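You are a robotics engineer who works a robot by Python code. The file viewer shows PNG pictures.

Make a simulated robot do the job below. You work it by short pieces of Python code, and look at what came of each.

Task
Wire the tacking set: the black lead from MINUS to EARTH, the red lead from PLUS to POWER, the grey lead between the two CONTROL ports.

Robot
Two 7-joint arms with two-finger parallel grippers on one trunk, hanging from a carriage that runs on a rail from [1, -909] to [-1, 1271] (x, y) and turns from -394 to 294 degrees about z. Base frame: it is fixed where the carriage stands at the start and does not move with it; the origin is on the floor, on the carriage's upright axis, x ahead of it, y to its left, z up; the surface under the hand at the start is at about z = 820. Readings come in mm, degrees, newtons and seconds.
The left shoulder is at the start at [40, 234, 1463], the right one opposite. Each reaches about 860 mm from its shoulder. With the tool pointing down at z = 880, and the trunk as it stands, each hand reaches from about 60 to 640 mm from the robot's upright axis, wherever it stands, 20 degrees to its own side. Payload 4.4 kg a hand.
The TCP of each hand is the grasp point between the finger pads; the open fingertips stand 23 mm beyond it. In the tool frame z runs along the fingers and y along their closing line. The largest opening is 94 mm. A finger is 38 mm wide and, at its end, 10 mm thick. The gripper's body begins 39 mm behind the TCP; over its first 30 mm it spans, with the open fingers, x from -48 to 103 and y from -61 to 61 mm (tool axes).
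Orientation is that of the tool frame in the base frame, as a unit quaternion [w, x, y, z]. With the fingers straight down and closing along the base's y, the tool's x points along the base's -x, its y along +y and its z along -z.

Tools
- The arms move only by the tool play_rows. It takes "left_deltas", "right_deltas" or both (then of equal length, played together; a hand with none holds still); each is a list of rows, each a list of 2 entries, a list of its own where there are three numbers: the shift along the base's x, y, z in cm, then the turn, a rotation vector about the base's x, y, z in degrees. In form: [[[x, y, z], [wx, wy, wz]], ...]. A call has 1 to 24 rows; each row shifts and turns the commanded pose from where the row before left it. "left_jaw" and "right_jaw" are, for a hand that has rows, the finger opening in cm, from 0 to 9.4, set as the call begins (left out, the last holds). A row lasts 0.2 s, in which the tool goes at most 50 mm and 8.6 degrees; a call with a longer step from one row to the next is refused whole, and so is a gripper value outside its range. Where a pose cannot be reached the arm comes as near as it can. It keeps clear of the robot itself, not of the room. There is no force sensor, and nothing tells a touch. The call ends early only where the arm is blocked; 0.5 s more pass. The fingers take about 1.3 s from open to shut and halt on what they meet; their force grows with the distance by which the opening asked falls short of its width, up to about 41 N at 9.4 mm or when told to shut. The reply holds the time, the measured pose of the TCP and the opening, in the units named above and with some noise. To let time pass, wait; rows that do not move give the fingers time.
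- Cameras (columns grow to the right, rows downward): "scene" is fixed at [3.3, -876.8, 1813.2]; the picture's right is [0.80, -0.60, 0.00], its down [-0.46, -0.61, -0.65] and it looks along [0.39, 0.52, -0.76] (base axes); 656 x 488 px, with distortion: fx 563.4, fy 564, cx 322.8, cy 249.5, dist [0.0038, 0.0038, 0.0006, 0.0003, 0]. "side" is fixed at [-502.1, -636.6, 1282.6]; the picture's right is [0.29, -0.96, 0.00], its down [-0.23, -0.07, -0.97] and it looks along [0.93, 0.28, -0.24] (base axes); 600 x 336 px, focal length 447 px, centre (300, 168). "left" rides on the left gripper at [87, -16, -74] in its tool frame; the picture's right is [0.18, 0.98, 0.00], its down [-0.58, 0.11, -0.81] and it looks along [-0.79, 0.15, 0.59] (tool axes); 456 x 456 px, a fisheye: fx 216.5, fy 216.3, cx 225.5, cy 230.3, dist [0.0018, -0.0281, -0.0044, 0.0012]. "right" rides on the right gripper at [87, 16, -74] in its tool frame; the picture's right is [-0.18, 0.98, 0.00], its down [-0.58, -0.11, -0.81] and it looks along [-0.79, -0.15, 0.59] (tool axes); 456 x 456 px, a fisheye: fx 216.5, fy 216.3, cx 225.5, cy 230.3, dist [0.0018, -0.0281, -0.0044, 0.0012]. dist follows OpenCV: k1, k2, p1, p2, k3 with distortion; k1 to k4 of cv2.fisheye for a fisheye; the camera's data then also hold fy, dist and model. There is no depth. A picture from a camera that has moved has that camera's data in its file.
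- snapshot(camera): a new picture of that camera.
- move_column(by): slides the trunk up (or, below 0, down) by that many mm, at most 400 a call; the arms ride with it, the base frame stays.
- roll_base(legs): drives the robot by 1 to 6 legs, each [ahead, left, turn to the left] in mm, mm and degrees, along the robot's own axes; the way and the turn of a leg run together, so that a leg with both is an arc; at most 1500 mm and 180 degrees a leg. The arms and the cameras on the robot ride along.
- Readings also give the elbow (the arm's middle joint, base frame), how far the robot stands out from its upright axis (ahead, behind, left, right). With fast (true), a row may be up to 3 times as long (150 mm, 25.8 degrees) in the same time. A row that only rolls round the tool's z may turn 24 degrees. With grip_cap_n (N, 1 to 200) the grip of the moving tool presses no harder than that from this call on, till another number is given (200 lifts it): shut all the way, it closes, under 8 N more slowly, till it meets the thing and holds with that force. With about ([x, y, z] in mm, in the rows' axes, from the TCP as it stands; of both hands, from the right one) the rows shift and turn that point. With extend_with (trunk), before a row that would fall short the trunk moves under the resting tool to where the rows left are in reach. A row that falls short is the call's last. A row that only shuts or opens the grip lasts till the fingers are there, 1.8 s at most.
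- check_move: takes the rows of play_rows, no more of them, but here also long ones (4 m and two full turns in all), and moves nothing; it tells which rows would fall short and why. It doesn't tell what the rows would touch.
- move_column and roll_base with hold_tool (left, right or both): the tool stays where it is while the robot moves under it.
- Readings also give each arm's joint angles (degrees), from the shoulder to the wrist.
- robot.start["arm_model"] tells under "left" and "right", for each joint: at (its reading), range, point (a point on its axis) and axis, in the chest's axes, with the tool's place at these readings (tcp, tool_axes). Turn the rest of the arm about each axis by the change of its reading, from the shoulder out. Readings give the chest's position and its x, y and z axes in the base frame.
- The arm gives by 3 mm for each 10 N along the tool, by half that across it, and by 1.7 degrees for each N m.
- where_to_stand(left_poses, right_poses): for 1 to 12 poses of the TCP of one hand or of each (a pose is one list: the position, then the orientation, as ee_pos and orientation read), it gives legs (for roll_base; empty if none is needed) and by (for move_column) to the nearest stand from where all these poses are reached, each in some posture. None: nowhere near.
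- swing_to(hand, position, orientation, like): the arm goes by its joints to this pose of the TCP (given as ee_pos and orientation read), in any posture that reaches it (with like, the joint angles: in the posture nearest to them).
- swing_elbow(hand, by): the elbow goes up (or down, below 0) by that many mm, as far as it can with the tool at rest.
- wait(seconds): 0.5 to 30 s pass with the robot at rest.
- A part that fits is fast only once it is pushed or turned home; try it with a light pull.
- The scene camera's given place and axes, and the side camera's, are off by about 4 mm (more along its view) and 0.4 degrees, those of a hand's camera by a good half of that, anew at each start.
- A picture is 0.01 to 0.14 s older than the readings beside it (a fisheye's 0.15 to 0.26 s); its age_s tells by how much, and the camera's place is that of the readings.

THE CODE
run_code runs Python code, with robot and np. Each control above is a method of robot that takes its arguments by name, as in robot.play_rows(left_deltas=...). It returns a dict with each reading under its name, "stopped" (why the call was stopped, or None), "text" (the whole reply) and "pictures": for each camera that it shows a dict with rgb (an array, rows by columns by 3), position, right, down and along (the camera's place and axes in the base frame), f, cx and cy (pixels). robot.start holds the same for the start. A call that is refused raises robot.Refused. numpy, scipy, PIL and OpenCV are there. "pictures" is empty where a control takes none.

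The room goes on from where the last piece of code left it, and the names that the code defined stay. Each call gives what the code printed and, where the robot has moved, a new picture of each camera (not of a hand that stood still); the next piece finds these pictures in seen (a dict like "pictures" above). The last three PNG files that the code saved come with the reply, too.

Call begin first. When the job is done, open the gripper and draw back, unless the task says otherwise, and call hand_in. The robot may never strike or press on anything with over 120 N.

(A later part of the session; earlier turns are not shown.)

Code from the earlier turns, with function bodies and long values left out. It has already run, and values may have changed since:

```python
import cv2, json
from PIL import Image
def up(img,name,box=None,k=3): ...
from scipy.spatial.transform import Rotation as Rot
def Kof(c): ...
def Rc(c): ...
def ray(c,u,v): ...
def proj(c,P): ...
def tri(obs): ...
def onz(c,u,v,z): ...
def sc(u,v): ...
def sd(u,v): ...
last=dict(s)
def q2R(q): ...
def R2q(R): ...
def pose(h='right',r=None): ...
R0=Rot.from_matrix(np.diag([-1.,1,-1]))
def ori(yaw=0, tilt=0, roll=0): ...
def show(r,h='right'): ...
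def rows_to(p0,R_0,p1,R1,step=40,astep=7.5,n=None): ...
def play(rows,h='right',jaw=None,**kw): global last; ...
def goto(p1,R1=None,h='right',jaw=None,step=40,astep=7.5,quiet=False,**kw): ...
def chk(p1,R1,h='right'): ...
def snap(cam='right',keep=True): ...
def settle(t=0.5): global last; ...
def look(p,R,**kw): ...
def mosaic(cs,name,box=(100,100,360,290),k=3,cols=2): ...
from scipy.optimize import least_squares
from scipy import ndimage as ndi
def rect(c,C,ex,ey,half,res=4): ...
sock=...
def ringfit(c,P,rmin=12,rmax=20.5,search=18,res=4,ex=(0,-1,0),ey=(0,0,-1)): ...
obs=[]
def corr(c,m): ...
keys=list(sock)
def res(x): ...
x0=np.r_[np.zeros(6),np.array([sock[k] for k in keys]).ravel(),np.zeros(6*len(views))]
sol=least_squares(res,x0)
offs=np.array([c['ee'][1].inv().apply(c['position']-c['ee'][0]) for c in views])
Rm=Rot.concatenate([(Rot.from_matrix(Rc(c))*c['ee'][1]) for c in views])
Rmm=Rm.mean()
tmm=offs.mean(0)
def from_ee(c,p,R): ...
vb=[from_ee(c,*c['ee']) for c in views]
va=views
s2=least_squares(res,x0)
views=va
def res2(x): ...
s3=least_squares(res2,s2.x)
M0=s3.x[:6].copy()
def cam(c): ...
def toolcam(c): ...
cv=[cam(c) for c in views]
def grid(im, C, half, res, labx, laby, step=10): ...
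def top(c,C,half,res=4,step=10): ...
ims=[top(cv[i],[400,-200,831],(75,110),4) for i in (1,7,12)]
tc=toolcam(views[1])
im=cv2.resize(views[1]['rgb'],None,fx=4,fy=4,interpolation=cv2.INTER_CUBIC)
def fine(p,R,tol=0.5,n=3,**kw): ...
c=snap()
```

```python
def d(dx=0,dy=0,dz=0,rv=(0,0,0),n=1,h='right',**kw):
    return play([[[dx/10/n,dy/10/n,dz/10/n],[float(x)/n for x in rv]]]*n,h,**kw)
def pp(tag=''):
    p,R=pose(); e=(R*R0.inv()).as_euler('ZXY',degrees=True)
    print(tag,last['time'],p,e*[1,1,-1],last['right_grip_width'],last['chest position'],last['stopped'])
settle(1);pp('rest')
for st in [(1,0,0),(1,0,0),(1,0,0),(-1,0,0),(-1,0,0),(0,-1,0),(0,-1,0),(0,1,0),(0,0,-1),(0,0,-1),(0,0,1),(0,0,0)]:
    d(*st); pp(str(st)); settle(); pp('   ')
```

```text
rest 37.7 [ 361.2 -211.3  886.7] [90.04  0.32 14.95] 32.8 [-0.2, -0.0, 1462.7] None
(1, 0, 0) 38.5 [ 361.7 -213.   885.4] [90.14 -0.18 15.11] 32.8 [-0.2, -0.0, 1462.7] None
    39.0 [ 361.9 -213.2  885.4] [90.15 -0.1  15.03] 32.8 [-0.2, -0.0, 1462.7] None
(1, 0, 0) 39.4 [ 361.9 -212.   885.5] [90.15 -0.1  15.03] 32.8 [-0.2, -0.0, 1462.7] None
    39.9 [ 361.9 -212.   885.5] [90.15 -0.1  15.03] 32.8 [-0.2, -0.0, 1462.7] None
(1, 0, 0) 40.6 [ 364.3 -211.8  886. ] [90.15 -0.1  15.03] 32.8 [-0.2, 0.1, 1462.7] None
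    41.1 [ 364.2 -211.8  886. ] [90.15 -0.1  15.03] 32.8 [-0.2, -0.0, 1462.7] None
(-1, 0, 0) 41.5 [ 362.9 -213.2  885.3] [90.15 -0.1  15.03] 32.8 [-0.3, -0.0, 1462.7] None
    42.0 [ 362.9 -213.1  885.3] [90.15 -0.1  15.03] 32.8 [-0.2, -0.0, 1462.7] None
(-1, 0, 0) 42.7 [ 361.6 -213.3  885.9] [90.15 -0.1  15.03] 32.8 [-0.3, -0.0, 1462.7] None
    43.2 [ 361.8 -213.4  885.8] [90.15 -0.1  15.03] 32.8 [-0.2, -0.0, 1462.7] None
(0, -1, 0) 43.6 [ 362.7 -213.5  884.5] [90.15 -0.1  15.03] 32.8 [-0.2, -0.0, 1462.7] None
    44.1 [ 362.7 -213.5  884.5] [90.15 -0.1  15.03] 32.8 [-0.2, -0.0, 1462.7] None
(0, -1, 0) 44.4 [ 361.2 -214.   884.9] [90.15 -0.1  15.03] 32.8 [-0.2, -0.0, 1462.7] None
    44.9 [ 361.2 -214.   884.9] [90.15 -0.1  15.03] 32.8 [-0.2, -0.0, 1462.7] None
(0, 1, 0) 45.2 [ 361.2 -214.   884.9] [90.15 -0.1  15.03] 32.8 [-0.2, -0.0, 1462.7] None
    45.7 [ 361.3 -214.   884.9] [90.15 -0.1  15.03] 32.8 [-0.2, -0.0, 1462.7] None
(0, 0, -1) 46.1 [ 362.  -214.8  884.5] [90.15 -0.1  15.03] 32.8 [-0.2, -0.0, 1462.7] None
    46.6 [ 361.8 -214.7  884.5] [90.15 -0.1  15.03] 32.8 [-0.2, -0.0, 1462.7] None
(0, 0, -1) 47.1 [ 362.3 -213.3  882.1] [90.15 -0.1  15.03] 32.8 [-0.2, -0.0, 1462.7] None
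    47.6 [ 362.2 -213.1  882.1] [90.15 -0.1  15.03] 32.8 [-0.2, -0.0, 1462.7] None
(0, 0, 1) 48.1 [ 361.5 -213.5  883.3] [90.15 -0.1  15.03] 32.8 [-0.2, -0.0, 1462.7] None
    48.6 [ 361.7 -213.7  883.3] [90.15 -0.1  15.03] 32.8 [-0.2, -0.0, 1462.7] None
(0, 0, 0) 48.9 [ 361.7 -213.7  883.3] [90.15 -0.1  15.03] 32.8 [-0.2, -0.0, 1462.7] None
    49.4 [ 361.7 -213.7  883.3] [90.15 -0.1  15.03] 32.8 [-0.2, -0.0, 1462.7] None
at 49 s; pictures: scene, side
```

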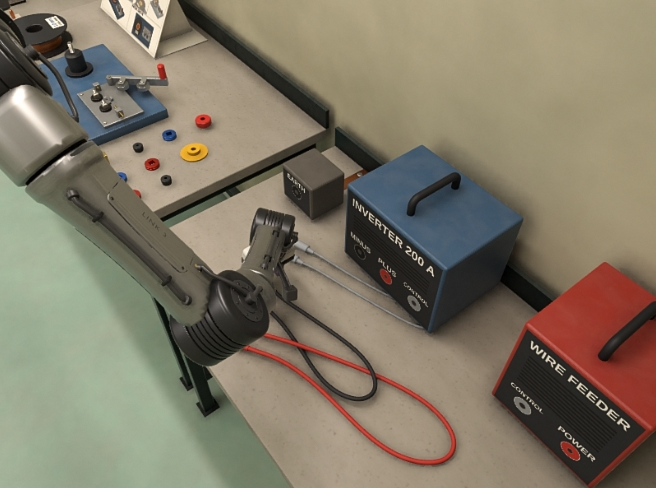

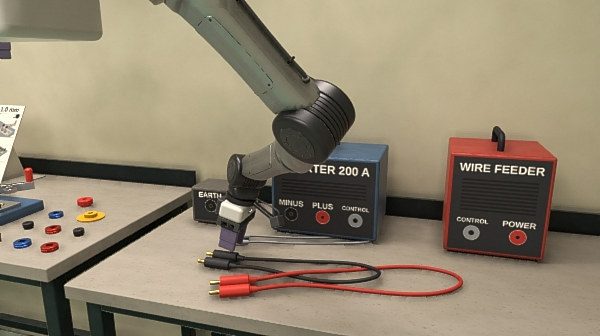

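```python
ex=[];cmd=np.zeros(3)
settle(); ex.append((cmd.copy(),snap(keep=False)))
for st in [(1,0,0),(1,0,0),(-1,0,0),(-1,0,0),(0,1,0),(0,1,0),(0,-1,0),(0,-1,0),(3,0,0),(-3,0,0)]:
    d(*st); settle(); cmd+=st; ex.append((cmd.copy(),snap(keep=False)))
ref=cam(ex[0][1])
def gpatch(c0,rgb,C,half):
    c=dict(c0); c['rgb']=rgb
    return cv2.cvtColor(rect(c,C,[0,-1,0],[-1,0,0],half,6),cv2.COLOR_RGB2GRAY).astype(np.float32)
g0=gpatch(ref,ex[0][1]['rgb'],[345,-235,832],(30,40))
for cm,c in ex:
    g=gpatch(ref,c['rgb'],[345,-235,832],(30,40))
    W=np.eye(2,3,dtype=np.float32); _,W=cv2.findTransformECC(g0,g,W,cv2.MOTION_TRANSLATION,(3,100,1e-6),None,5)
    print('cmd',cm,'img',np.array([W[1,2],W[0,2]])/6,'ee',c['ee'][0]-ex[0][1]['ee'][0],'cam',c['position']-ex[0][1]['position'])
```

```text
cmd [0. 0. 0.] img [-0. -0.] ee [0. 0. 0.] cam [0. 0. 0.]
cmd [1. 0. 0.] img [1.47 0.22] ee [ 0.9 -0.4  0.8] cam [ 1.1 -1.1 -0.6]
cmd [2. 0. 0.] img [2.01 0.96] ee [2.5 1.1 0. ] cam [ 0.8  1.  -0.3]
cmd [1. 0. 0.] img [1.37 0.09] ee [0.9 0.4 1.2] cam [ 1.  -0.2  0.3]
cmd [0. 0. 0.] img [0.56 0.63] ee [ 0.9 -0.8 -0.1] cam [-0.3  0.   0.8]
cmd [0. 1. 0.] img [-0.29  1.2 ] ee [-0.1  1.3 -0.5] cam [-1.4 -0.6 -1.5]
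cmd [0. 2. 0.] img [0.35 1.98] ee [-0.1  2.5 -0.9] cam [-0.6  2.  -0.4]
cmd [0. 1. 0.] img [-0.3   1.12] ee [-0.1  0.9  0.6] cam [-1.2  0.5 -0.2]
cmd [0. 0. 0.] img [0.53 0.48] ee [ 1.8  0.9 -0.3] cam [ 0.4 -0.1  0.8]
cmd [3. 0. 0.] img [3.2  0.71] ee [3.5 0.4 0.9] cam [ 1.9  0.5 -0.5]
cmd [0. 0. 0.] img [0.49 0.33] ee [ 0.5 -0.6  0.9] cam [ 0.2 -0.5 -0.1]
at 60 s; pictures: scene, side
```

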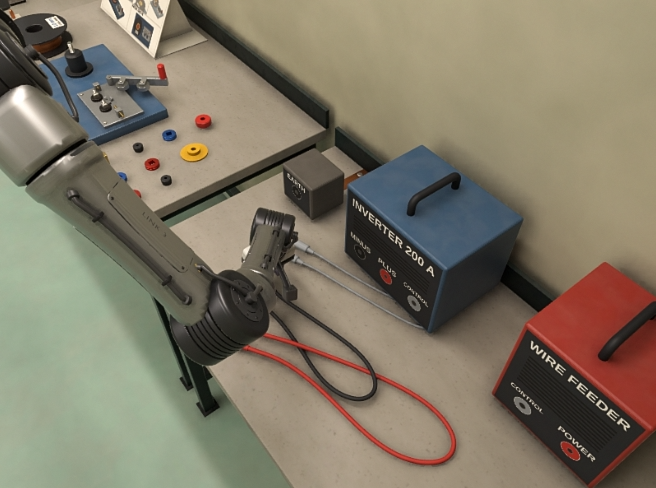

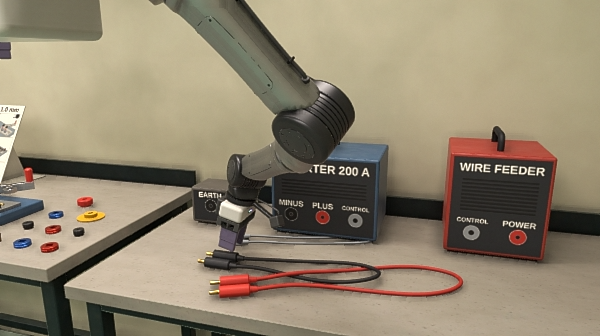

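```python
CP=np.mean([c['ee'][0]-cm for cm,c in ex],0); CR=ori(90.1,15.0,0); print(CP)
def mv(p=None,R=None,jaw=None,step=35,astep=7,wait=True,n=None,tag='',**kw):
    global CP,CR
    p=CP.copy() if p is None else np.asarray(p,float); R=CR if R is None else R
    r=play(rows_to(CP,CR,p,R,step,astep,n),'right',jaw,**kw)
    if r['stopped']:
        CP,CR=pose()
    else:
        CP,CR=p.copy(),R
        if wait: settle()
    pm,Rm_=pose(); e=(Rm_*R0.inv()).as_euler('ZXY',degrees=True)*[1,1,-1]
    print(tag,f"t={last['time']} p={pm} err={pm-CP} ypr={e} w={last['right_grip_width']} stop={r['stopped']}")
    return r
def snap(cam='right',keep=True):
    c=robot.snapshot(camera=cam)['pictures'][cam]
    c['ee_meas']=pose('right'); c['ee']=((CP+c['ee_meas'][0])/2,Rot.concatenate([CR,c['ee_meas'][1]]).mean()); c['cmd']=(CP.copy(),CR)
    if keep and cam=='right': views.append(c)
    return c
mv([362.5,-213,865],ori(90,15))
mv([362.5,-213,849.5],step=6)
c=snap(); up(c['rgb'],'a.png',(120,60,340,270),4)
mv(jaw=0); settle(1); pp()
c=snap(); up(c['rgb'],'b.png',(120,60,340,270),4)
```

```text
[ 362.04 -213.45  883.54]
 t=61.0 p=[ 362.1 -212.1  865.7] err=[-0.4  0.9  0.7] ypr=[90.15 -0.1  15.03] w=32.8 stop=None
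 t=62.4 p=[ 362.  -211.6  849. ] err=[-0.5  1.4 -0.5] ypr=[90.15 -0.1  15.03] w=32.8 stop=None
 t=63.9 p=[ 362.  -211.6  849. ] err=[-0.5  1.4 -0.5] ypr=[90.15 -0.1  15.03] w=22.4 stop=None
 64.9 [ 362.  -211.6  849. ] [90.15 -0.1  15.03] 22.4 [-0.2, -0.0, 1462.7] None
at 65 s; pictures: scene, right, side, a.png, b.png
```

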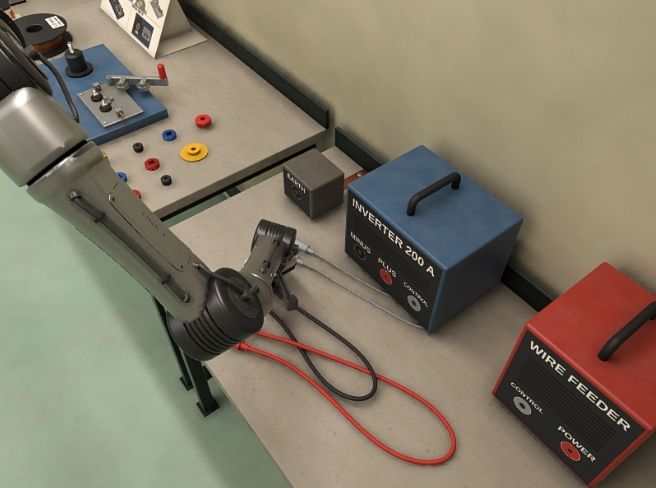

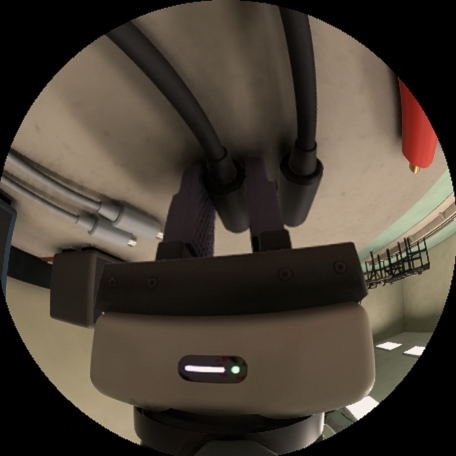

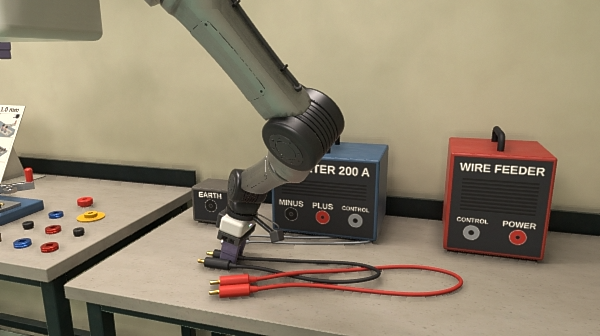

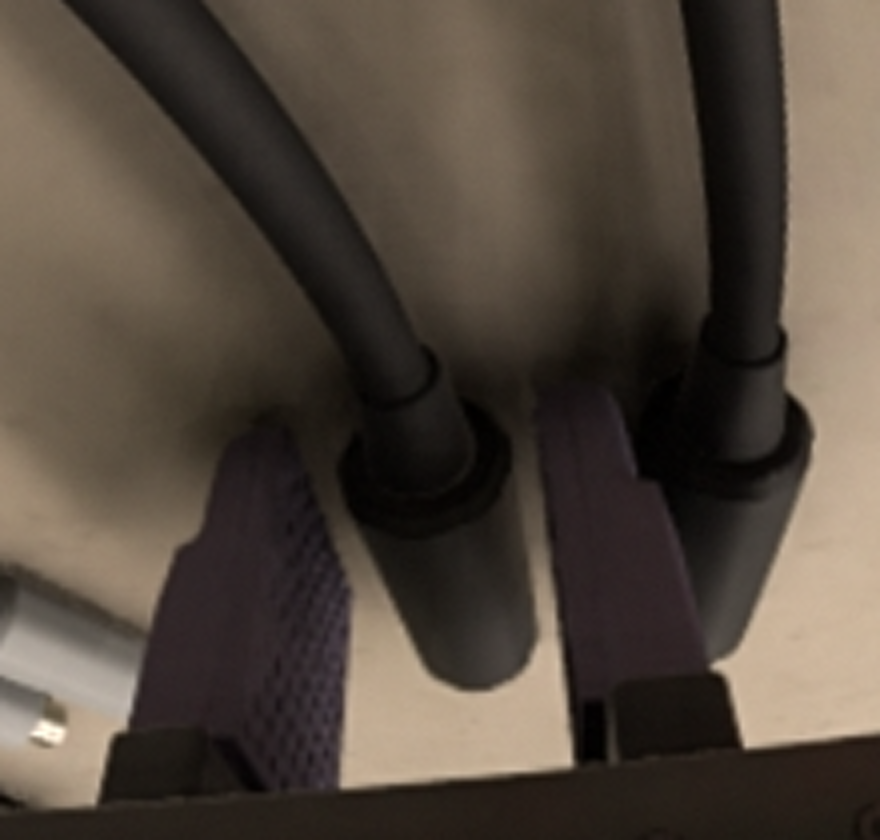

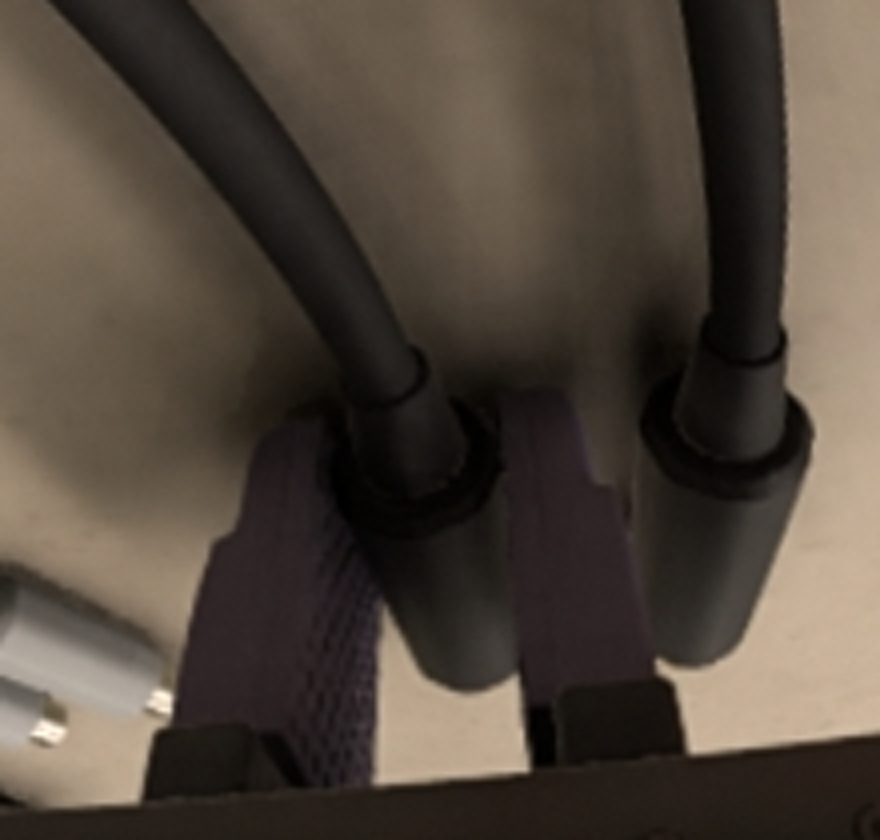

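```python
cg=c
def setplug(tip,axis,dims):
    global PT,PA,PD
    p,R=cg['ee']
    PT=R.inv().apply(np.asarray(tip,float)-p); PT[1]=0
    PA=R.inv().apply(axis); PA[1]=0; PA/=np.linalg.norm(PA); PD=dims
    print('tip in tool',PT,'axis',PA)
BIG=dict(pin=20.5,rp=4,body=63,rb=11.6)
setplug([362.5,-146.5,831.6],[0,1,0],BIG)
def circ(C,a,r,n=40):
    a=np.asarray(a,float); u=np.cross(a,[0.13,0.9,0.41]); u/=np.linalg.norm(u); v=np.cross(a,u)
    t=np.linspace(0,2*np.pi,n)[:,None]; return C+r*(np.cos(t)*u+np.sin(t)*v)
def overlay(c,name,box=(150,110,320,270),k=6,sk=None,gam=0.7,draw=True):
    x0,y0,x1,y1=box
    im=(255*(c['rgb'][y0:y1,x0:x1]/255.)**gam).astype(np.uint8)
    im=cv2.resize(im,None,fx=k,fy=k,interpolation=cv2.INTER_CUBIC)
    def pl(cm,P,col):
        uv=(proj(cm,P)-[x0,y0]+.5)*k-.5
        for q in uv: cv2.circle(im,(int(round(q[0])),int(round(q[1]))),1,col,-1)
    tc=toolcam(c)
    if draw:
        pl(tc,circ(PT,PA,PD['rp'],20),(255,255,0))
        pl(tc,circ(PT-PA*PD['pin'],PA,PD['rb']),(0,255,0))
        pl(tc,circ(PT-PA*(PD['pin']+PD['body']-3),PA,PD['rb']),(0,255,0))
    if sk is not None:
        pl(cam(c),circ(sk,[1,0,0],17.3),(0,255,255)); pl(cam(c),circ(sk,[1,0,0],4.5,16),(0,255,255))
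    if name: Image.fromarray(im).save(name)
    return im
a=overlay(cg,None)
mv([362.5,-213,900],step=15)
b=overlay(snap(),None)
mv([445,-295,898],ori(0,15),astep=6)
c=snap(); overlay(c,'b.png',sk=sock['minus'])
Image.fromarray(np.hstack([a,b])).save('a.png')
```

```text
tip in tool [-58.98   0.    34.1 ] axis [-0.97  0.    0.26]
 t=66.6 p=[ 362.7 -210.9  900. ] err=[0.2 2.1 0. ] ypr=[90.15 -0.1  15.03] w=22.4 stop=None
 t=70.6 p=[ 445.1 -295.2  898.5] err=[ 0.1 -0.2  0.5] ypr=[-0.24 -0.08 15.06] w=22.4 stop=None
at 71 s; pictures: scene, right, side, b.png
```

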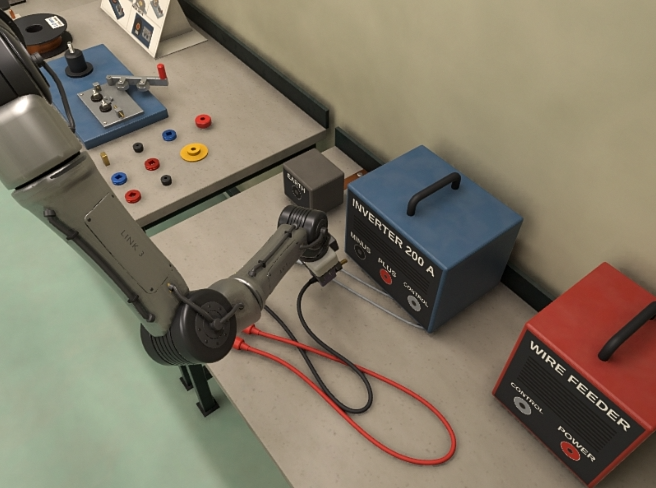

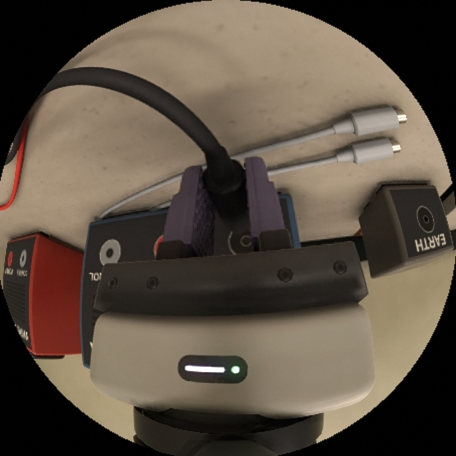

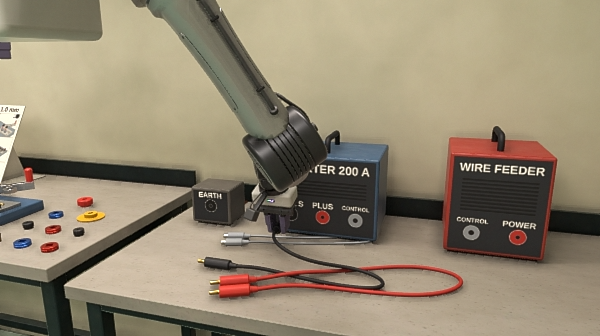

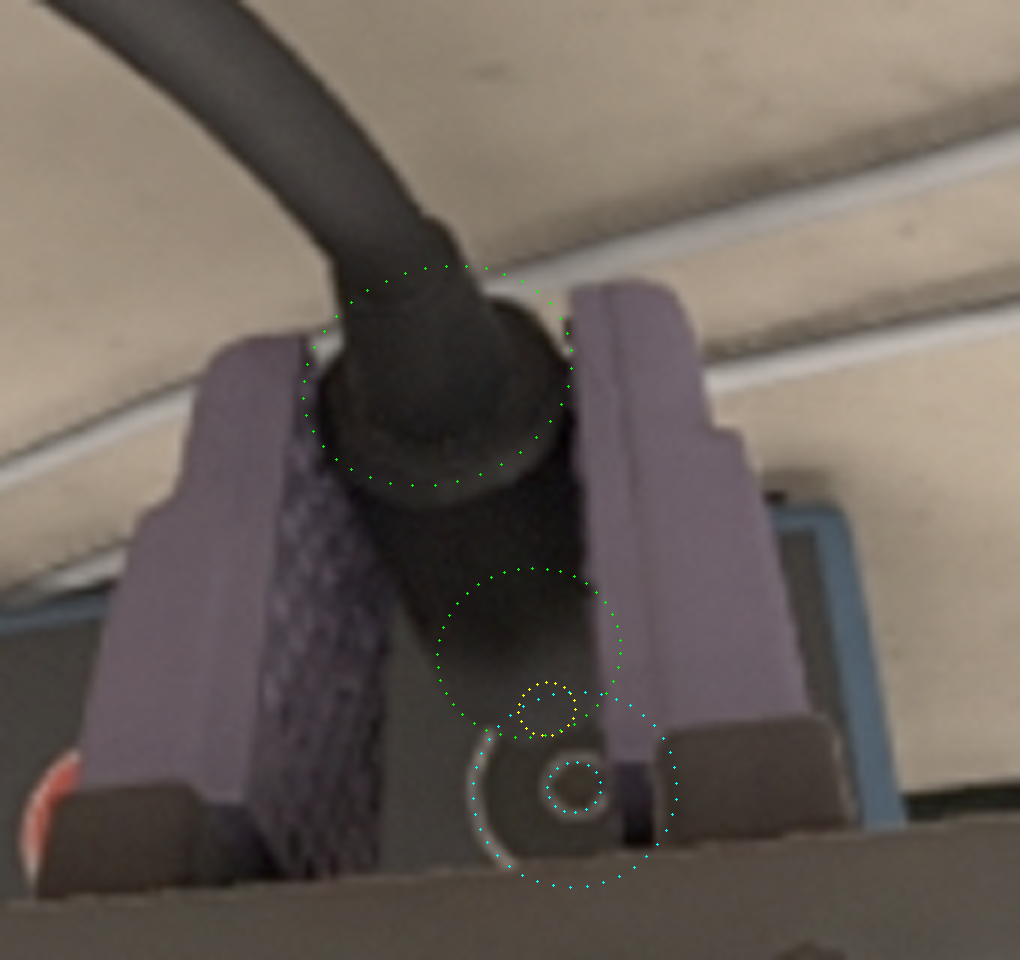

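```python
bx=(190,140,270,250)
ims=[overlay(v,None,bx,7,gam=0.5) for v in (cg,views[-2],views[-1])]
Image.fromarray(np.hstack(ims)).save('a.png')
sc_=snap('scene'); up(sc_['rgb'],'b.png',(280,200,400,320),8)
```

```text
at 71 s; pictures: a.png, b.png
```

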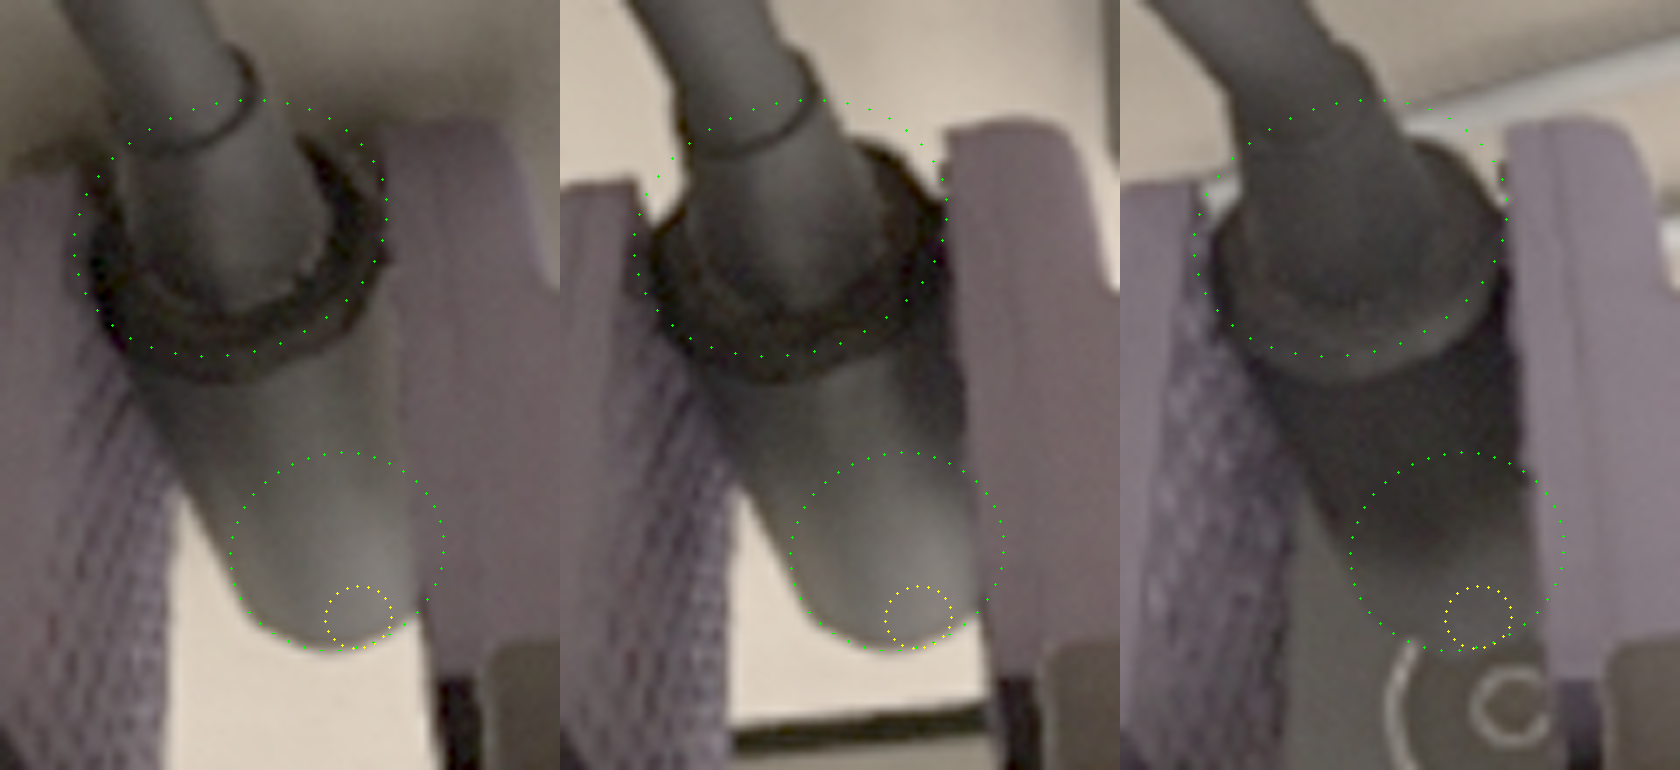

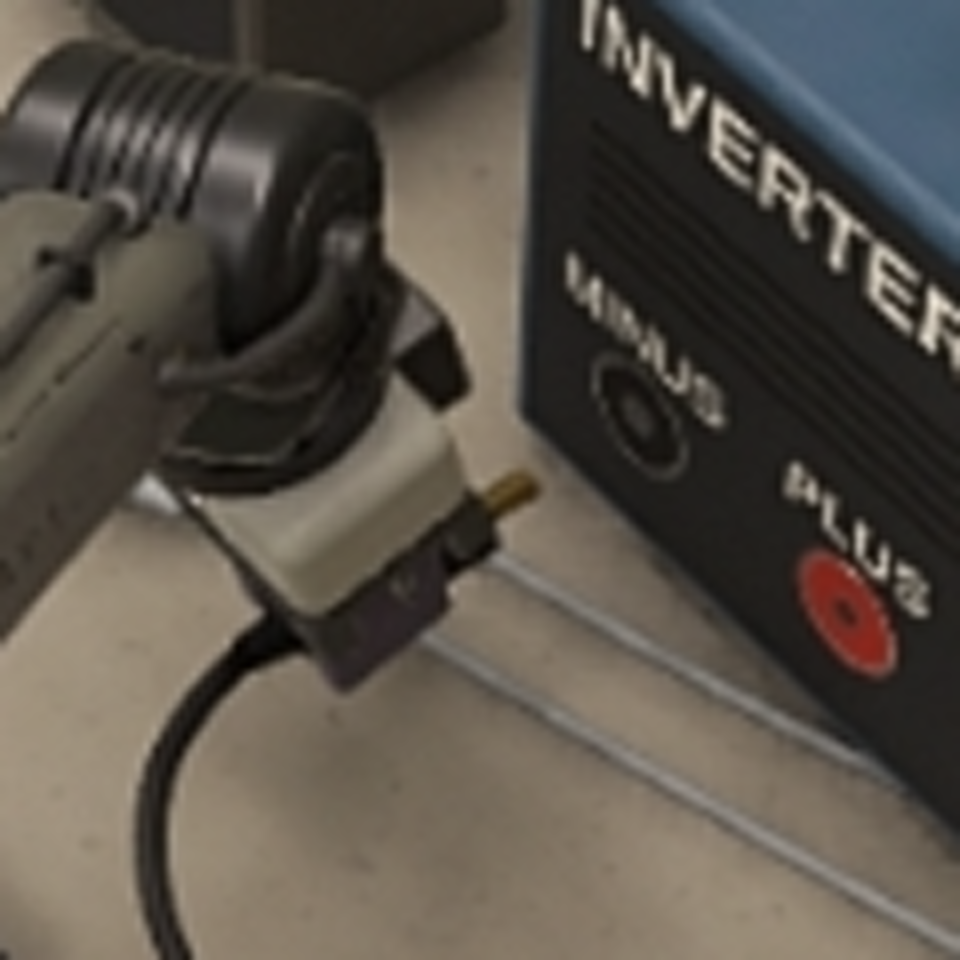

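```python
def tcp_for(tip,R): return np.asarray(tip,float)-R.apply(PT)
Ri=ori(0,15)
SK=np.array([550,-295.1,879.8])
mv(tcp_for(SK+[-6,0,0],Ri),Ri,step=15)
c=snap(); a=overlay(c,None,(190,140,270,250),7,sk=SK,gam=0.5)
for dep in (-2,1,4):
    mv(tcp_for(SK+[dep,0,0],Ri),step=2,tag=f'dep {dep}')
c=snap(); b=overlay(c,None,(190,140,270,250),7,sk=SK,gam=0.5)
Image.fromarray(np.hstack([a,b])).save('a.png')
sc_=snap('scene'); up(sc_['rgb'],'b.png',(300,200,420,320),8)
```

```text
t=72.1 p=[ 478.9 -295.2  898.7] err=[ 0.69 -0.1   1.23] ypr=[-0.24 -0.08 15.06] w=22.4 stop=None
dep -2 t=73.2 p=[ 482.3 -294.5  898. ] err=[0.09 0.6  0.53] ypr=[-0.24 -0.08 15.06] w=22.4 stop=None
dep 1 t=74.4 p=[ 483.5 -296.   897.2] err=[-1.71 -0.9  -0.27] ypr=[-0.24 -0.08 14.93] w=22.4 stop=None
dep 4 t=75.4 p=[ 484.  -295.5  896.8] err=[-4.21 -0.4  -0.67] ypr=[-0.24 -0.08 14.93] w=22.4 stop=None
at 75 s; pictures: scene, right, side, a.png, b.png
```

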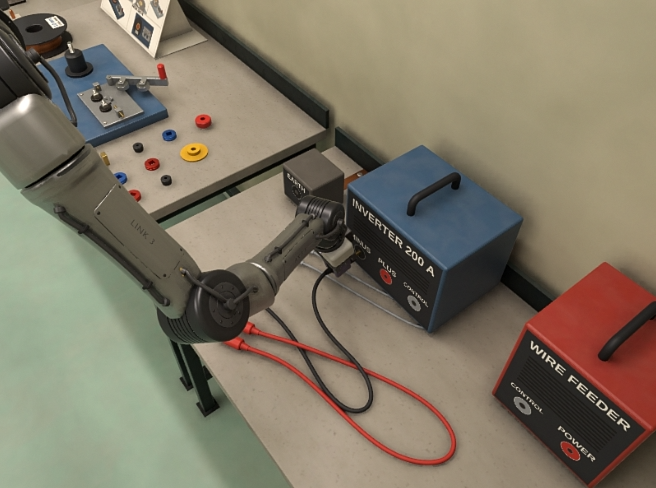

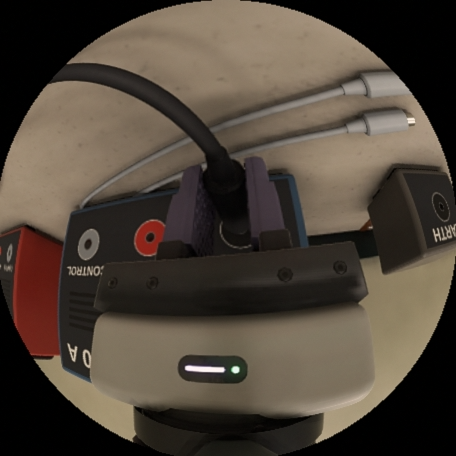

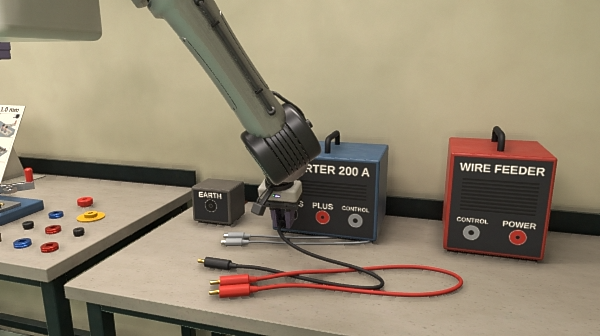

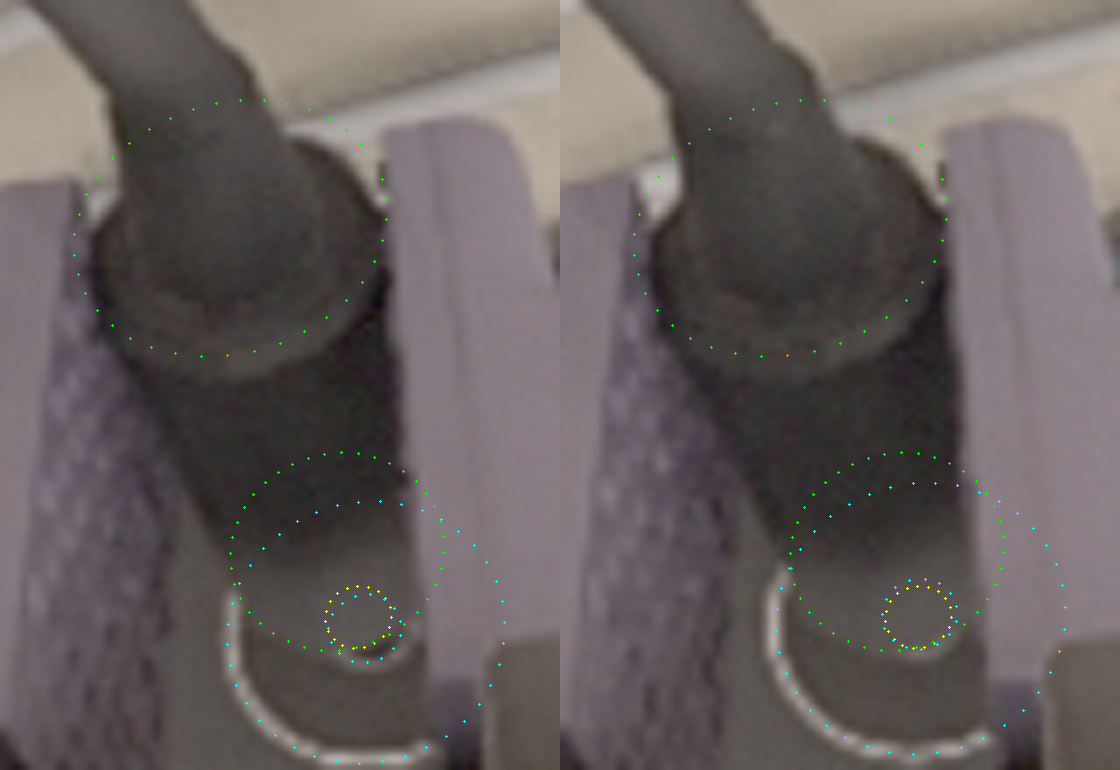

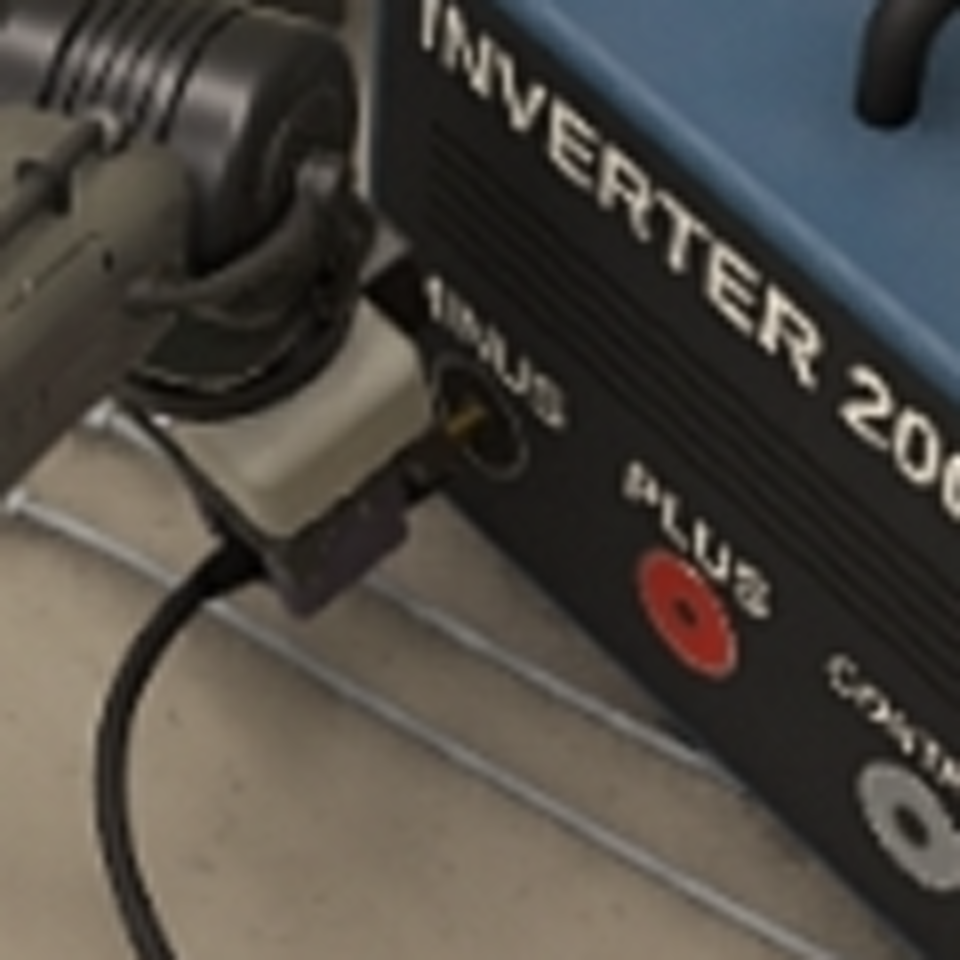

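```python
mv(tcp_for(SK+[-4,0,0],Ri),step=3,tag='back')
c=snap()
def gray(im): return im.astype(np.float32).mean(2)
def ringpts(c,C,r0=17.3,w=2.5,res=8,mode='ridge'):
    H=24; g=ndi.gaussian_filter(gray(rect(c,C,[0,-1,0],[0,0,-1],H,res)),1.5)
    rr=np.arange(r0-w,r0+w,0.05); out=[]
    for t in np.radians(np.arange(0,360,5)):
        v=ndi.map_coordinates(g,[(rr*np.sin(t)+H)*res,(rr*np.cos(t)+H)*res],order=1)
        i=np.argmax(v); con=v[i]-max(v[0],v[-1])
        out.append((t,rr[i],con))
    return np.array(out)
def fitc(P,r=None):
    x=P[:,1]*np.cos(P[:,0]);y=P[:,1]*np.sin(P[:,0])
    s_=least_squares(lambda q:np.hypot(x-q[0],y-q[1])-(q[2] if r is None else r),[0,0,17.3],loss='soft_l1',f_scale=0.2)
    return s_.x,np.std(s_.fun)
for i in (5,3,9):
    P=ringpts(cam(views[i]),sock['minus']); print(i,fitc(P[P[:,2]>10]))
def cmdcam(c,which='cmd'): return corr(from_ee(c,*c[which]),M0)
ims=[]
for v in views[-3:]:
    which='ee_meas' if v is views[-2] else 'cmd'
    cc=cmdcam(v,which); p,R=v[which]; tip=p+R.apply(PT); C=np.array([550,tip[1],tip[2]])
    P=ringpts(cc,C); ok=P[:,2]>15; print(tip,np.degrees(P[ok,0]).round(),fitc(P[ok],17.3),fitc(P[ok]))
    im=rect(cc,C,[0,-1,0],[0,0,-1],25,10); im=(255*(im/255.)**.5).astype(np.uint8)
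    ims.append(grid(im,C,25,10,lambda a:-a,lambda b:-b,5))
Image.fromarray(np.hstack(ims)).save('a.png')
Image.fromarray(np.hstack([ (255*(rect(cam(views[i]),sock[k],[0,-1,0],[0,0,-1],20,12)/255.)**.6).astype(np.uint8) for i,k in ((5,'minus'),(6,'earth'),(4,'plus'),(3,'ctlI'))])).save('b.png')
```

```text
back t=76.8 p=[ 480.9 -295.4  898.3] err=[ 0.69 -0.3   0.83] ypr=[-0.37 -0.18 14.95] w=22.4 stop=None
5 (array([ 0.14,  0.06, 17.65]), np.float64(0.19791516267033))
3 (array([ 0.29, -0.3 , 17.64]), np.float64(0.1703259325270525))
9 (array([ 0.6 , -0.61, 17.65]), np.float64(0.2988409487956103))
[ 544.  -295.1  879.8] [  0.   5.  10.  15.  20.  25. 245. 250. 255. 260. 265. 270. 275. 280.
 285. 290. 295. 300. 305. 310. 315. 320. 325. 330. 335. 340. 345. 350.
 355.] (array([-0.62,  0.87, 17.3 ]), np.float64(0.19806993378708662)) (array([-0.77,  1.04, 17.5 ]), np.float64(0.18912458576652677))
[ 549.77 -295.8   879.05] [  0.   5.  10.  15.  20.  25. 245. 250. 255. 260. 265. 270. 275. 280.
 285. 290. 295. 300. 305. 310. 315. 320. 325. 330. 335. 340. 345. 350.
 355.] (array([ 0.44,  0.27, 17.3 ]), np.float64(0.1967790986612919)) (array([ 0.01,  0.66, 17.78]), np.float64(0.15303979813470797))
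[ 546.  -295.1  879.8] [  0.   5.  10.  15.  20.  25. 245. 250. 255. 260. 265. 270. 275. 280.
 285. 290. 295. 300. 305. 310. 315. 320. 325. 330. 335. 340. 345. 350.
 355.] (array([-0.64,  1.11, 17.3 ]), np.float64(0.2178437840573544)) (array([-0.77,  1.25, 17.46]), np.float64(0.21420717206500745))
at 77 s; pictures: scene, right, side, a.png, b.png
```

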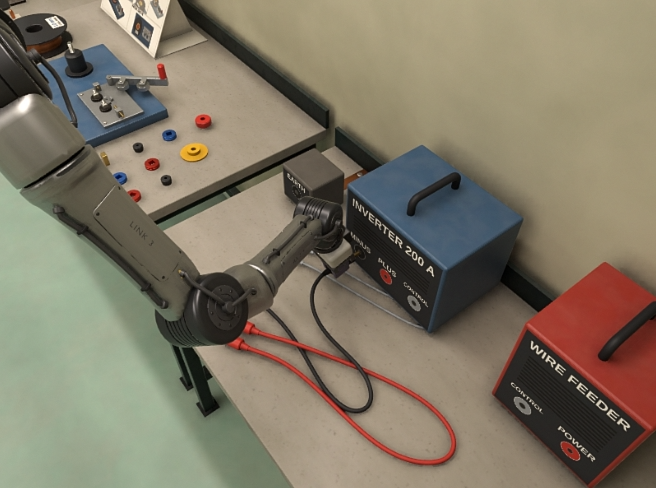

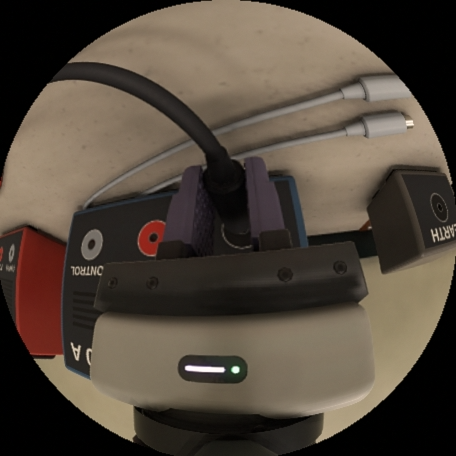

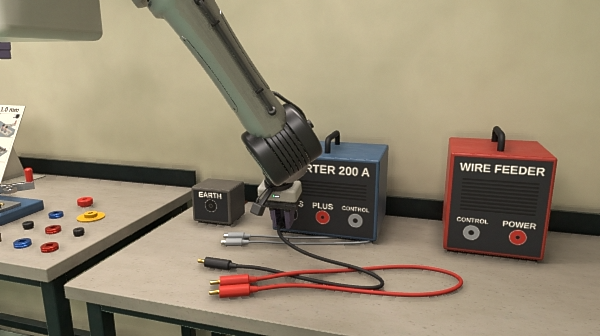

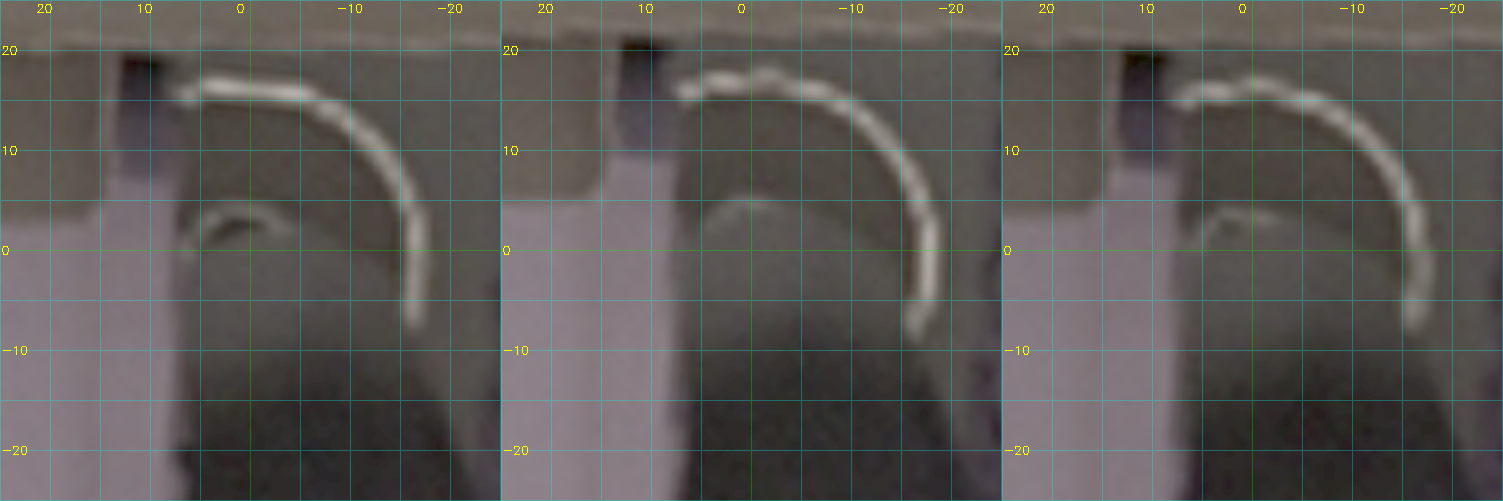

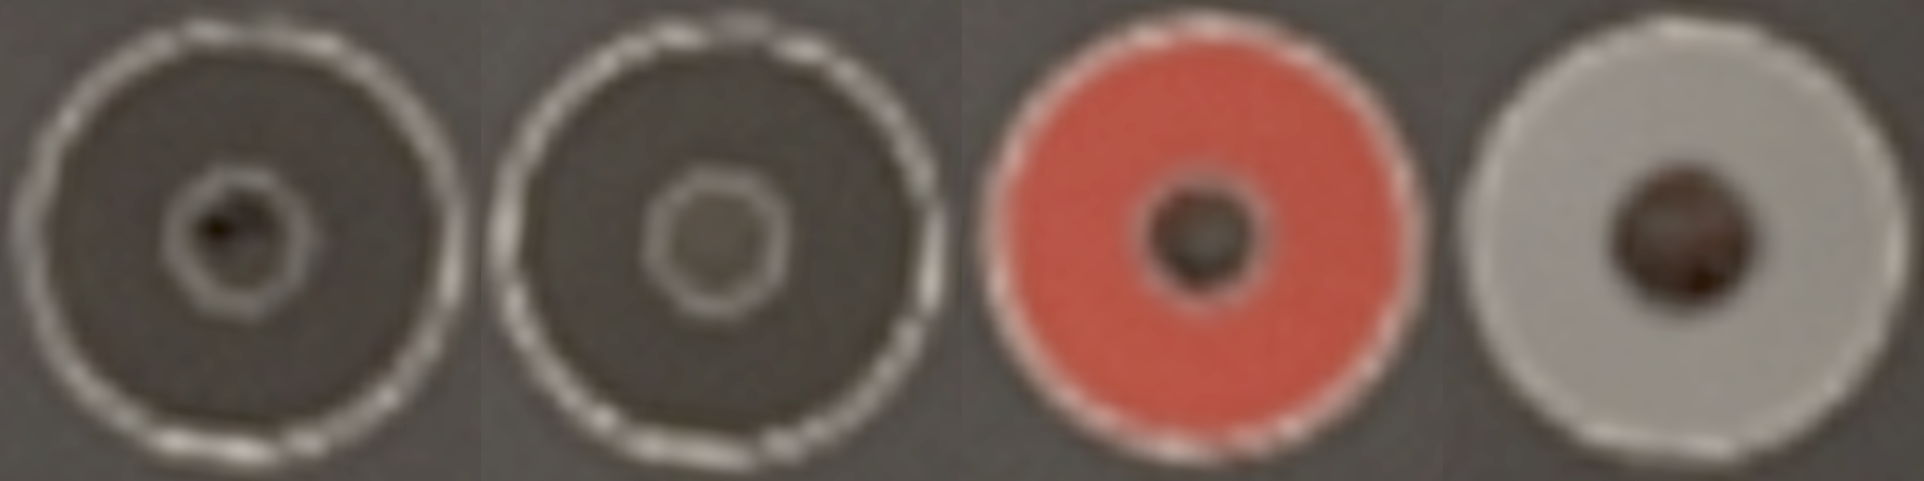

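```python
def offset_black(c,which='cmd',X=550):
    cc=cmdcam(c,which); p,R=c[which]; tip=p+R.apply(PT); C=np.array([X,tip[1],tip[2]])
    P=ringpts(cc,C,17.65,3.5); a=np.degrees(P[:,0]); ok=(P[:,2]>10)&((a>250)|(a<21))
    q,sdv=fitc(P[ok],17.65); return np.array([0,-q[0],-q[1]]),ok.sum(),sdv
o=offset_black(c); print(o)
mv(CP+o[0])
c=snap(); o=offset_black(c); print(o)
def push(deps,lim=2.5):
    global CP
    for dep in deps:
        p=CP.copy(); p[0]=550+dep-CR.apply(PT)[0]
        mv(p,step=2,tag=f'dep {dep}')
        if last['stopped'] or pose()[0][0]-CP[0]<-lim: print('lagging'); return False
    return True
push([0,3,6])
c=snap(); overlay(c,'a.png',(190,140,270,250),7,sk=SK,gam=0.5)
sc_=snap('scene'); up(sc_['rgb'],'b.png',(300,200,420,320),8)
```

```text
(array([ 0.  ,  0.96, -1.36]), np.int64(27), np.float64(0.2159151514590293))
 t=78.0 p=[ 479.4 -294.7  897.1] err=[-0.81 -0.56  0.99] ypr=[-0.37 -0.18 14.95] w=22.4 stop=None
(array([0.  , 0.01, 0.73]), np.int64(26), np.float64(0.1889005624666328))
dep 0 t=79.1 p=[ 484.9 -294.2  895.8] err=[ 0.69 -0.06 -0.31] ypr=[-0.37 -0.18 14.95] w=22.4 stop=None
dep 3 t=80.1 p=[ 485.5 -294.1  896.4] err=[-1.71  0.04  0.29] ypr=[-0.24 -0.08 14.95] w=22.4 stop=None
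dep 6 t=81.1 p=[ 484.3 -293.7  896.9] err=[-5.91  0.44  0.79] ypr=[-0.37 -0.18 14.93] w=22.4 stop=None
lagging
at 81 s; pictures: scene, right, side, a.png, b.png
```

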